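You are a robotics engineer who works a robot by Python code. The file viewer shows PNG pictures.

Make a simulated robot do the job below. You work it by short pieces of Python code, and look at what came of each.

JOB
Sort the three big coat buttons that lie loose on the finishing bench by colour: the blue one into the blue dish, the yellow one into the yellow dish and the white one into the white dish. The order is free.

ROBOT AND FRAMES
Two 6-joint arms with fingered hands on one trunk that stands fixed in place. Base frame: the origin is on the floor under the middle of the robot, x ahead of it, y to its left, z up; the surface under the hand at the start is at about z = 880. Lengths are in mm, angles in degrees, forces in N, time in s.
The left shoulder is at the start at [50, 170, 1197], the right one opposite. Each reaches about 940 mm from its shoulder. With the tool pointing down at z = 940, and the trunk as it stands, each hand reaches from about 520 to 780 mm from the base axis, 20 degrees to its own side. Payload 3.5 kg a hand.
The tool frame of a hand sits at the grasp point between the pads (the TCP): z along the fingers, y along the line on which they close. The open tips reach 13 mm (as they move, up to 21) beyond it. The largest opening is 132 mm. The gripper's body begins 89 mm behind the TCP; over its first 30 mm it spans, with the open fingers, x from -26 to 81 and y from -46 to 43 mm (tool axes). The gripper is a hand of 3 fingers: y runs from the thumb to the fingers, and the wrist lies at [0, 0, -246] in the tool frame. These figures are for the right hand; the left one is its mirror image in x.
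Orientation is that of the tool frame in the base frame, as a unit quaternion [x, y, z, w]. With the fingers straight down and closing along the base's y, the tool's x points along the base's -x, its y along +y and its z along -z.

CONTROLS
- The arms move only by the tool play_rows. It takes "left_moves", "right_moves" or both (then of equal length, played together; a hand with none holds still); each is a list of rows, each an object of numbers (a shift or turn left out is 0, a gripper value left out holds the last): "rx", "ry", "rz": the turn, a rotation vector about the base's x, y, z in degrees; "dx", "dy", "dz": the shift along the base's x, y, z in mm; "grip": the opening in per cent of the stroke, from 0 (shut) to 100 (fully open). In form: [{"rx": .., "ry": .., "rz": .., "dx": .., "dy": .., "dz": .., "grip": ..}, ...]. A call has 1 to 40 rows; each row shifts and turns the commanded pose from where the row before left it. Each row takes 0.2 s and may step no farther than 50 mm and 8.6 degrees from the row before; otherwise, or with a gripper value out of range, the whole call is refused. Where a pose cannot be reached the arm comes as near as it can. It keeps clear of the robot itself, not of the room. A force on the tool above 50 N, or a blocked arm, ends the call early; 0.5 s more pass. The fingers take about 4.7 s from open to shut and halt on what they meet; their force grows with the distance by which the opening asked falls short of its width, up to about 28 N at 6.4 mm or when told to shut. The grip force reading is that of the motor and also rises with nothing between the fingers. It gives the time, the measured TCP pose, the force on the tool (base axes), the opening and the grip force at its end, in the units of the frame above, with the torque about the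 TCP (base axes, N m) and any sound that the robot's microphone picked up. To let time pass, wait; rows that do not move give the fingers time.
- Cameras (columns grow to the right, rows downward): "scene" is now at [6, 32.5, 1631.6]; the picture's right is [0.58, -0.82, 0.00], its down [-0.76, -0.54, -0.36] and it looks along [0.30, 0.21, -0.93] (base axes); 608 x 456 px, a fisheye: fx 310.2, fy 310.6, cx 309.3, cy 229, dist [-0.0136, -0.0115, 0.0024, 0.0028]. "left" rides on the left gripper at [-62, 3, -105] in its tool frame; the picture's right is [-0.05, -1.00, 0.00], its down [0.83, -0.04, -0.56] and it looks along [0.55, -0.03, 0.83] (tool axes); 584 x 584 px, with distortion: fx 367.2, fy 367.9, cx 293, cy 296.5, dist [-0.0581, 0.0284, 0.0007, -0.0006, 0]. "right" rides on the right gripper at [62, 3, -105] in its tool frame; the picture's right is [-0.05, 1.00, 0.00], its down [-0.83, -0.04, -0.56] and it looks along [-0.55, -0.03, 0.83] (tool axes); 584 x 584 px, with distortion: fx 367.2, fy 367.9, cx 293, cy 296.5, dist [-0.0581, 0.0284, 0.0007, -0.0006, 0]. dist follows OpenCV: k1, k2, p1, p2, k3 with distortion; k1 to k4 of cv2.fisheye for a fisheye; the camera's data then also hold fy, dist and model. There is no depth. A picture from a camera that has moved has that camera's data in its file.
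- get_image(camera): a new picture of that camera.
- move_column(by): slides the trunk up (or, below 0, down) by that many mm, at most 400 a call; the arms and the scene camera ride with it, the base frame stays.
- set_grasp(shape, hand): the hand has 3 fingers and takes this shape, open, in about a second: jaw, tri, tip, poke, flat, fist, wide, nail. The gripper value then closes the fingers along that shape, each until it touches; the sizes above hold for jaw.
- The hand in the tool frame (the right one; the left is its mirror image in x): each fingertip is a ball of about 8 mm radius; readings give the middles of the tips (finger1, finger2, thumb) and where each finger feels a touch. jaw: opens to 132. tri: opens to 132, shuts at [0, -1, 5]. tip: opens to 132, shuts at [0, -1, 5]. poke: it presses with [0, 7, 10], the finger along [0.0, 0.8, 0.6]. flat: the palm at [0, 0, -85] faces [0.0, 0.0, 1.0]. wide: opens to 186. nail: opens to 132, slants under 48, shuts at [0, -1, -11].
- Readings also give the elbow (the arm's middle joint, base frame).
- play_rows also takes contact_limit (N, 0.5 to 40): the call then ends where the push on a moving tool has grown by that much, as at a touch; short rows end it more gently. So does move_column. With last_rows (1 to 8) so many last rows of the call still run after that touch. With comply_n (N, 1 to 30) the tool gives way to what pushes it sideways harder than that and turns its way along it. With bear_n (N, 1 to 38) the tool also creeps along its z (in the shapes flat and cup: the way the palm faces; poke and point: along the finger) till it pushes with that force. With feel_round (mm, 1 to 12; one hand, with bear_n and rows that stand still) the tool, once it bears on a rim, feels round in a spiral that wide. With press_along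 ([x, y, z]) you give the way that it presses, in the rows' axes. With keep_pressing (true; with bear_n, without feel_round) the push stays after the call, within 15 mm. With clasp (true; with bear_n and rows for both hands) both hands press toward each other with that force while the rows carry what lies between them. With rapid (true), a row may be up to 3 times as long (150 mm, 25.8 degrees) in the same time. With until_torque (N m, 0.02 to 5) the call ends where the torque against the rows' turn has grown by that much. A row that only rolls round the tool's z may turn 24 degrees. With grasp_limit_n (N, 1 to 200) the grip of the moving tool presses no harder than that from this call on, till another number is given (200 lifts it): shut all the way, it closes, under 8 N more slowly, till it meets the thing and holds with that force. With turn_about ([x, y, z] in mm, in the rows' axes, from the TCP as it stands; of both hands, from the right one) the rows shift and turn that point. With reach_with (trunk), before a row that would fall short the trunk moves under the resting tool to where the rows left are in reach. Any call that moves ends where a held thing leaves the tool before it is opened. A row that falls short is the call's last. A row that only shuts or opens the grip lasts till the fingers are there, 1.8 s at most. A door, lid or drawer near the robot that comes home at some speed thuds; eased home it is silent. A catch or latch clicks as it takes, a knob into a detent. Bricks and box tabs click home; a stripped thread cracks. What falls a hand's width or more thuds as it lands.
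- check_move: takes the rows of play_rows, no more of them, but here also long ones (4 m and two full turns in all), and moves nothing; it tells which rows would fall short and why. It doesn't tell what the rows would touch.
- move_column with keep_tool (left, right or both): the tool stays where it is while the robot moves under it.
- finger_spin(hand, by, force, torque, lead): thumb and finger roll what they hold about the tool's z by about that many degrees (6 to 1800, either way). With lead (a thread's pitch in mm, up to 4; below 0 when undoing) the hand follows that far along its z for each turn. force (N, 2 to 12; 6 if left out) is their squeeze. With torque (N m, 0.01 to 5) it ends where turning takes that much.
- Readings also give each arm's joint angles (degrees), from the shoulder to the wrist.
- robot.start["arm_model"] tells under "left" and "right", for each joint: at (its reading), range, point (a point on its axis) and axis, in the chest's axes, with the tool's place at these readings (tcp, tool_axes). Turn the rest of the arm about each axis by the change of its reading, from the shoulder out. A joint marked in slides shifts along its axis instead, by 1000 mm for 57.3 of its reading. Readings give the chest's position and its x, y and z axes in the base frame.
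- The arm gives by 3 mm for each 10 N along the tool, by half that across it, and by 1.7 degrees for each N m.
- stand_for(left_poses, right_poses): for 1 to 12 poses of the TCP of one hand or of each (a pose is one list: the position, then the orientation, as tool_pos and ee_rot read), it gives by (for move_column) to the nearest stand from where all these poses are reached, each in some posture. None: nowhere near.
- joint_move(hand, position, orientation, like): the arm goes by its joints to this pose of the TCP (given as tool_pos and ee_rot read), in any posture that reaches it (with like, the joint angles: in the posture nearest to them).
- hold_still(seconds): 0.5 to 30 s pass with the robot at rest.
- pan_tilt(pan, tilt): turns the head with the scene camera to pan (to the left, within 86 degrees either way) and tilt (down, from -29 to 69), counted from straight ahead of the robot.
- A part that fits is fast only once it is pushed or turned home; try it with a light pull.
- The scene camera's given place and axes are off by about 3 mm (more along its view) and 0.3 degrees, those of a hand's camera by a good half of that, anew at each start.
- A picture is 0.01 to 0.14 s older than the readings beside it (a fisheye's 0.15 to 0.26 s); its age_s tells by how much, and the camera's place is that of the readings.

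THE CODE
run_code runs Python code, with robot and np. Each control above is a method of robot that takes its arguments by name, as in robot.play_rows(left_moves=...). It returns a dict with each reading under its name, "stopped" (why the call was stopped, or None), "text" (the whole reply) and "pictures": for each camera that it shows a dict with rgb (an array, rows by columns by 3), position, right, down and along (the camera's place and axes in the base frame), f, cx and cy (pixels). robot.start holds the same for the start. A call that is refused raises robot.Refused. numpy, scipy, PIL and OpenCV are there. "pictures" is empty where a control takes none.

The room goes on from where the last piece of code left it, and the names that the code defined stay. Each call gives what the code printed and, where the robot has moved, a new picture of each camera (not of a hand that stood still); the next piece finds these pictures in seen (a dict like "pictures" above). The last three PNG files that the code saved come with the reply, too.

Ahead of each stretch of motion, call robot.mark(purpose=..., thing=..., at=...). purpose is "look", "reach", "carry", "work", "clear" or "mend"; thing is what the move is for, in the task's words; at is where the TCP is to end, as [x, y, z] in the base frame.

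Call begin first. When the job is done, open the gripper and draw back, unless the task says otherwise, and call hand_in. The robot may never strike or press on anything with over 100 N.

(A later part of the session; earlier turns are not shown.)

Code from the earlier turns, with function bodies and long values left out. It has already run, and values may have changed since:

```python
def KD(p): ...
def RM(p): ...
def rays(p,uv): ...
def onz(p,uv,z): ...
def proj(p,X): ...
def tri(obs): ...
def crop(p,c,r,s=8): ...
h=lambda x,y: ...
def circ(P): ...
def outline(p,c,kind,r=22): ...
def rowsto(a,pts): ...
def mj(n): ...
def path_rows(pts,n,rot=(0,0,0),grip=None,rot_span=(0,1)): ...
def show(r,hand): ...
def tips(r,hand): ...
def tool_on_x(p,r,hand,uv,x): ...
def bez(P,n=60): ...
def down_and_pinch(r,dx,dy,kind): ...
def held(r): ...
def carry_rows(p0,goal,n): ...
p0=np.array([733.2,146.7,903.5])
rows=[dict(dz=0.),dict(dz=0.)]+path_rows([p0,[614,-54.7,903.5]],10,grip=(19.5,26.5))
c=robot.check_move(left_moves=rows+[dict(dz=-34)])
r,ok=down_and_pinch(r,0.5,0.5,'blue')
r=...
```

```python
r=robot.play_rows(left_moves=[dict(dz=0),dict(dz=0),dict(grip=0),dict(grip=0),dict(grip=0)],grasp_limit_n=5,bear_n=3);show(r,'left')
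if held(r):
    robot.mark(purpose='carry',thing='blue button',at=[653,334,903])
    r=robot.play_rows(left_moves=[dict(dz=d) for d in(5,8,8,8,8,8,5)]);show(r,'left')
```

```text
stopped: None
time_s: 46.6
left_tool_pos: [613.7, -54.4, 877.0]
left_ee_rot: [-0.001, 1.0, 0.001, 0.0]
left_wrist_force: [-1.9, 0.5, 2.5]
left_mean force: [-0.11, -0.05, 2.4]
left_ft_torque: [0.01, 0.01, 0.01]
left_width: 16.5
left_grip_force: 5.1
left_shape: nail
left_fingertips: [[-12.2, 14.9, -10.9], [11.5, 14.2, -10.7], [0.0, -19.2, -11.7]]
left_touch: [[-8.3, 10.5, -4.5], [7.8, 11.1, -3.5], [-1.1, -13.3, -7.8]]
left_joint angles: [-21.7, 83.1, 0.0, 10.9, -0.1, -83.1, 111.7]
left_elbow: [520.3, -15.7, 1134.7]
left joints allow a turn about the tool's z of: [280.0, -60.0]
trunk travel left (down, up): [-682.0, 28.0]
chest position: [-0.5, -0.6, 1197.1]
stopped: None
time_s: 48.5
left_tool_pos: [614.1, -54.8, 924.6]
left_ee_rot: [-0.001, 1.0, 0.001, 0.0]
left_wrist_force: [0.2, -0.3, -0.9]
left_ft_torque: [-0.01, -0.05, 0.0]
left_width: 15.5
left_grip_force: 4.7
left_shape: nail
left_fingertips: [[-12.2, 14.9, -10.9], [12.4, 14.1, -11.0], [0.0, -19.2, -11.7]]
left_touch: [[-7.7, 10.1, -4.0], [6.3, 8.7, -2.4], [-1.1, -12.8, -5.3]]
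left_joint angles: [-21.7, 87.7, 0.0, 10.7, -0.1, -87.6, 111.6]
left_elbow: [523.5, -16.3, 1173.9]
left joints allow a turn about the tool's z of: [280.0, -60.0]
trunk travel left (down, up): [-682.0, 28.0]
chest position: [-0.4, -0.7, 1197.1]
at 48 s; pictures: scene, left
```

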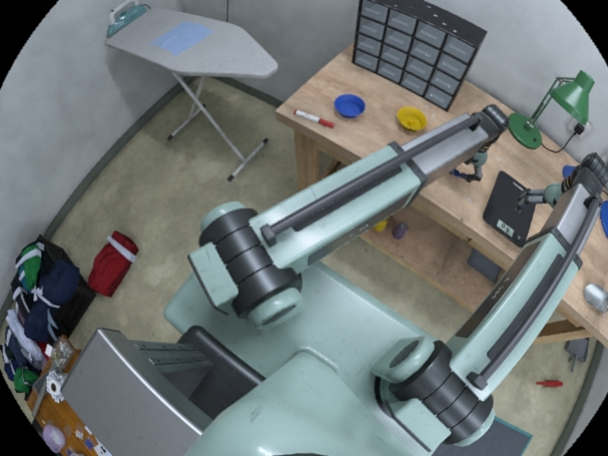

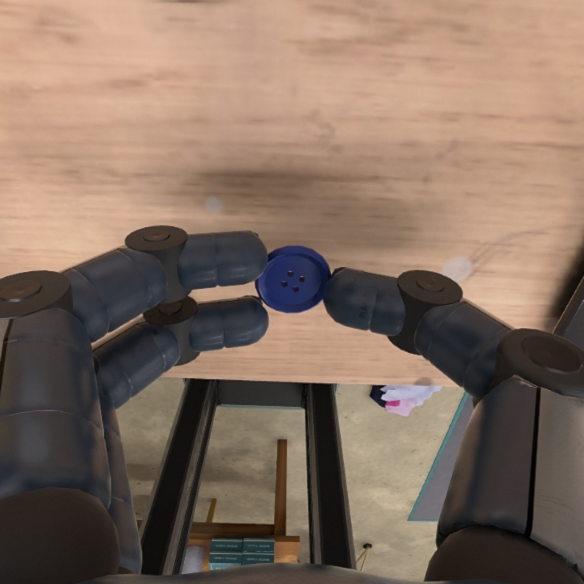

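```python
rows=carry_rows(r['left_tool_pos'],[653,334,902.5],16)
c=robot.check_move(left_moves=rows);print(c['text'])
if 'every row' in c['text']:
    robot.mark(purpose='carry',thing='blue button',at=[653,334,903])
    r=robot.play_rows(left_moves=rows);show(r,'left')
```

```text
every row is in reach
left fingertips at the last pose, as now bent (base frame): [[665.0, 350.0, 914.0], [641.0, 349.0, 914.0], [653.0, 316.0, 915.0]]
stopped: None
time_s: 52.7
left_tool_pos: [653.0, 336.4, 903.2]
left_ee_rot: [-0.001, 1.0, 0.0, 0.0]
left_wrist_force: [-0.4, 1.0, 0.1]
left_ft_torque: [0.01, 0.01, -0.01]
left_width: 15.5
left_grip_force: 5.7
left_shape: nail
left_fingertips: [[-12.2, 14.9, -10.9], [12.4, 14.1, -11.0], [0.0, -19.2, -11.7]]
left_touch: [[-7.6, 9.6, -3.7], [7.2, 9.5, -3.0], [-0.9, -13.8, -4.8]]
left_joint angles: [15.3, 85.7, 0.0, 11.8, 0.0, -85.7, 74.6]
left_elbow: [553.6, 309.3, 1158.6]
left joints allow a turn about the tool's z of: [240.0, -90.0]
trunk travel left (down, up): [-682.0, 28.0]
chest position: [-0.3, -0.1, 1197.1]
at 53 s; pictures: scene, left
```

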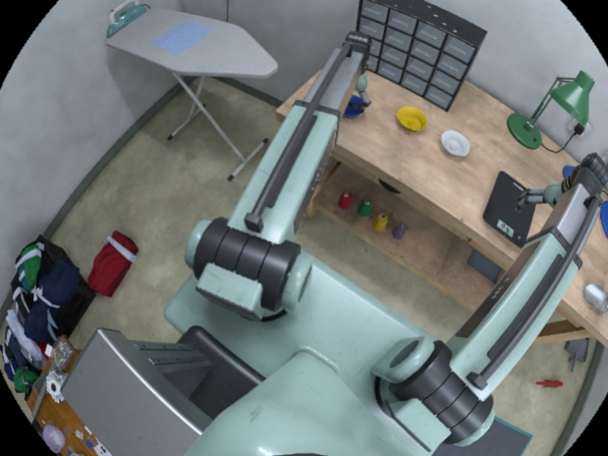

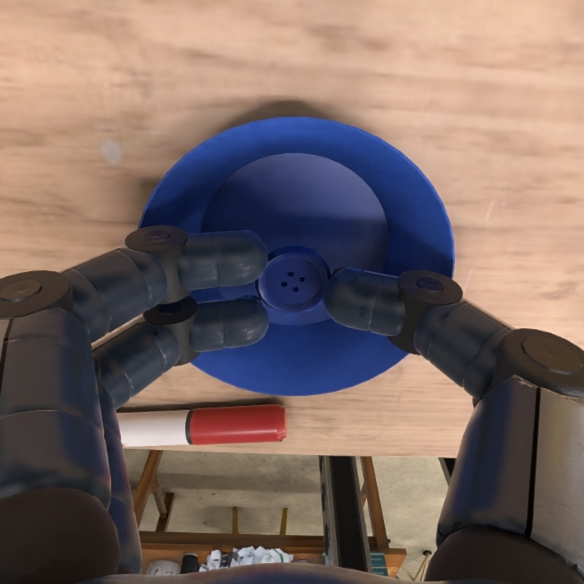

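```python
robot.mark(purpose='clear',thing='blue button',at=[653,336,1030])
r=robot.play_rows(left_moves=[dict(grip=19.5)]*2);show(r,'left')
if r['left_width']>21 and r['left_grip_force']<1:
    rows=path_rows([[0,0,903],[0,0,1030]],11)
    for i,row in enumerate(rows):
        if i>=3: row['grip']=19.5+(60-19.5)*(i-2)/8
    r=robot.play_rows(left_moves=rows);show(r,'left')
    p=robot.get_image(camera='scene')['pictures']['scene']
    crop(p,(400,135),90,6).save('a.png')
```

```text
stopped: None
time_s: 53.8
left_tool_pos: [653.0, 336.4, 903.2]
left_ee_rot: [-0.001, 1.0, 0.0, 0.0]
left_wrist_force: [0.0, 0.9, -0.5]
left_mean force: [0.28, -0.06, -0.12]
left_ft_torque: [0.0, -0.01, -0.01]
left_width: 24.8
left_grip_force: 0.0
left_shape: nail
left_fingertips: [[-11.6, 21.9, -11.3], [11.8, 20.5, -10.7], [-0.1, -22.3, -12.3]]
left_joint angles: [15.3, 85.7, 0.0, 11.8, 0.0, -85.6, 74.6]
left_elbow: [553.6, 309.3, 1158.6]
left joints allow a turn about the tool's z of: [240.0, -90.0]
trunk travel left (down, up): [-682.0, 28.0]
chest position: [-0.3, -0.1, 1197.1]
stopped: None
time_s: 56.4
left_tool_pos: [652.7, 336.1, 1030.1]
left_ee_rot: [-0.001, 1.0, 0.0, 0.0]
left_wrist_force: [0.5, 0.5, -1.1]
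left_ft_torque: [0.02, -0.04, -0.03]
left_width: 78.4
left_grip_force: 0.2
left_shape: nail
left_fingertips: [[-12.7, 47.2, 4.9], [12.3, 47.7, 5.1], [-0.6, -48.3, 3.5]]
left_joint angles: [15.4, 97.3, 0.0, 12.0, 0.0, -97.3, 74.6]
left_elbow: [556.5, 307.2, 1265.5]
left joints allow a turn about the tool's z of: [240.0, -90.0]
trunk travel left (down, up): [-682.0, 28.0]
chest position: [-0.3, -0.1, 1197.1]
at 56 s; pictures: scene, left, a.png
```

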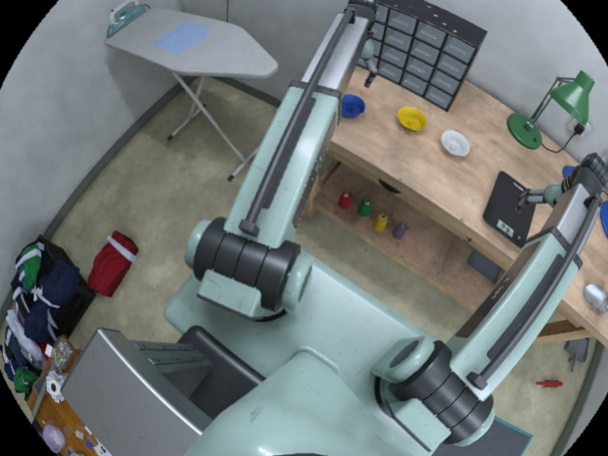

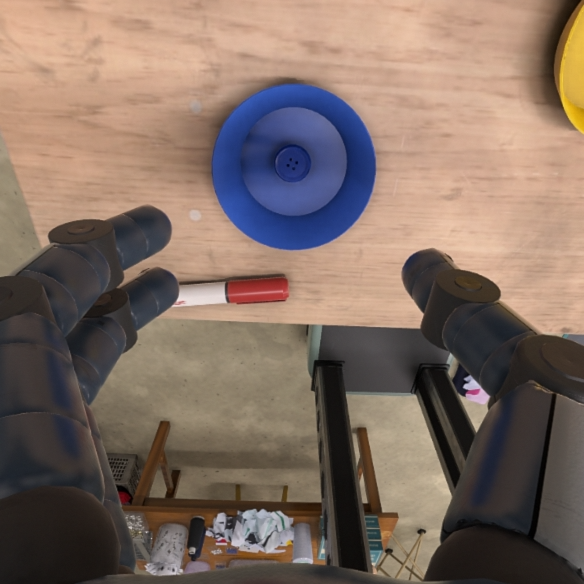

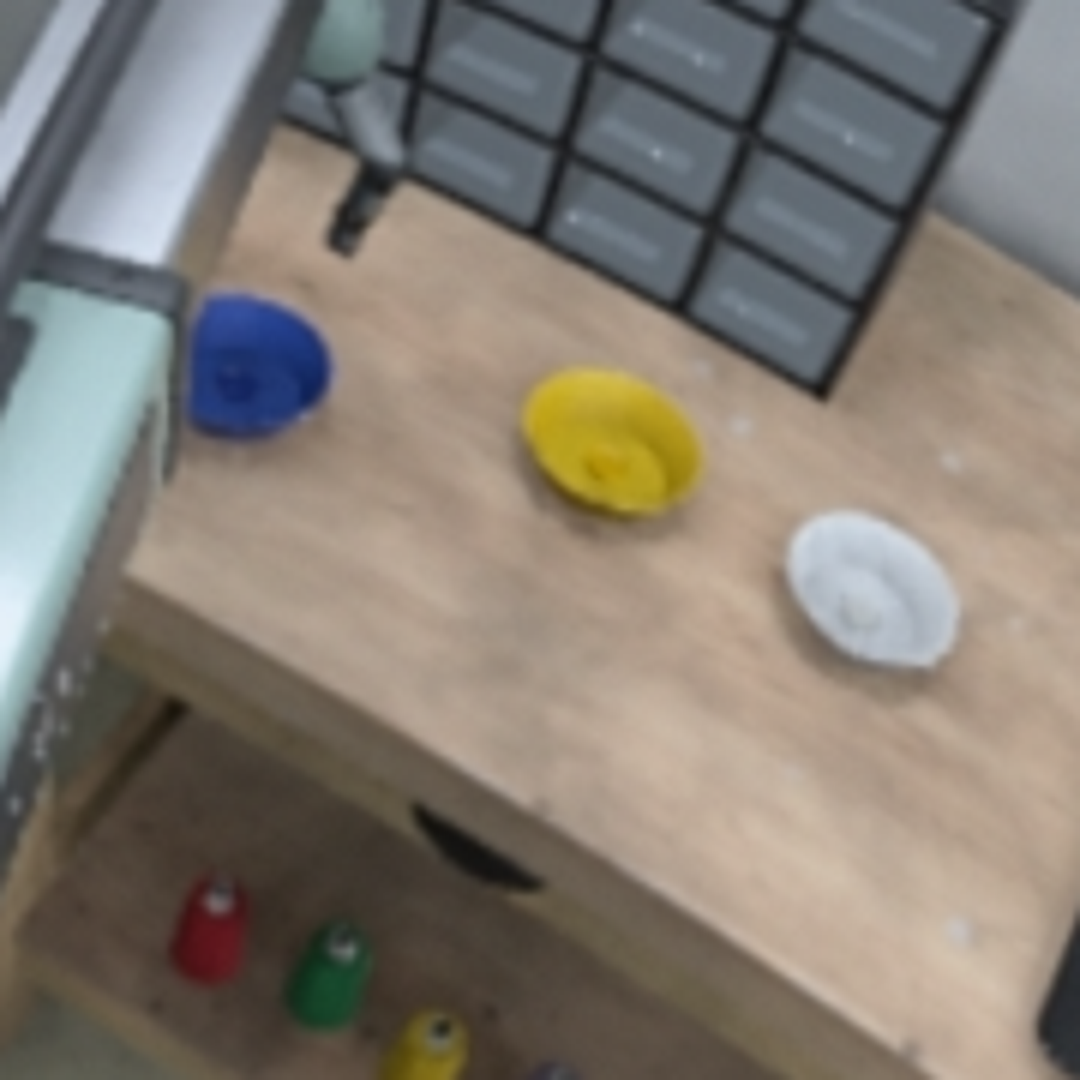

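Request:
hand_in()

```text
Handed in.
```

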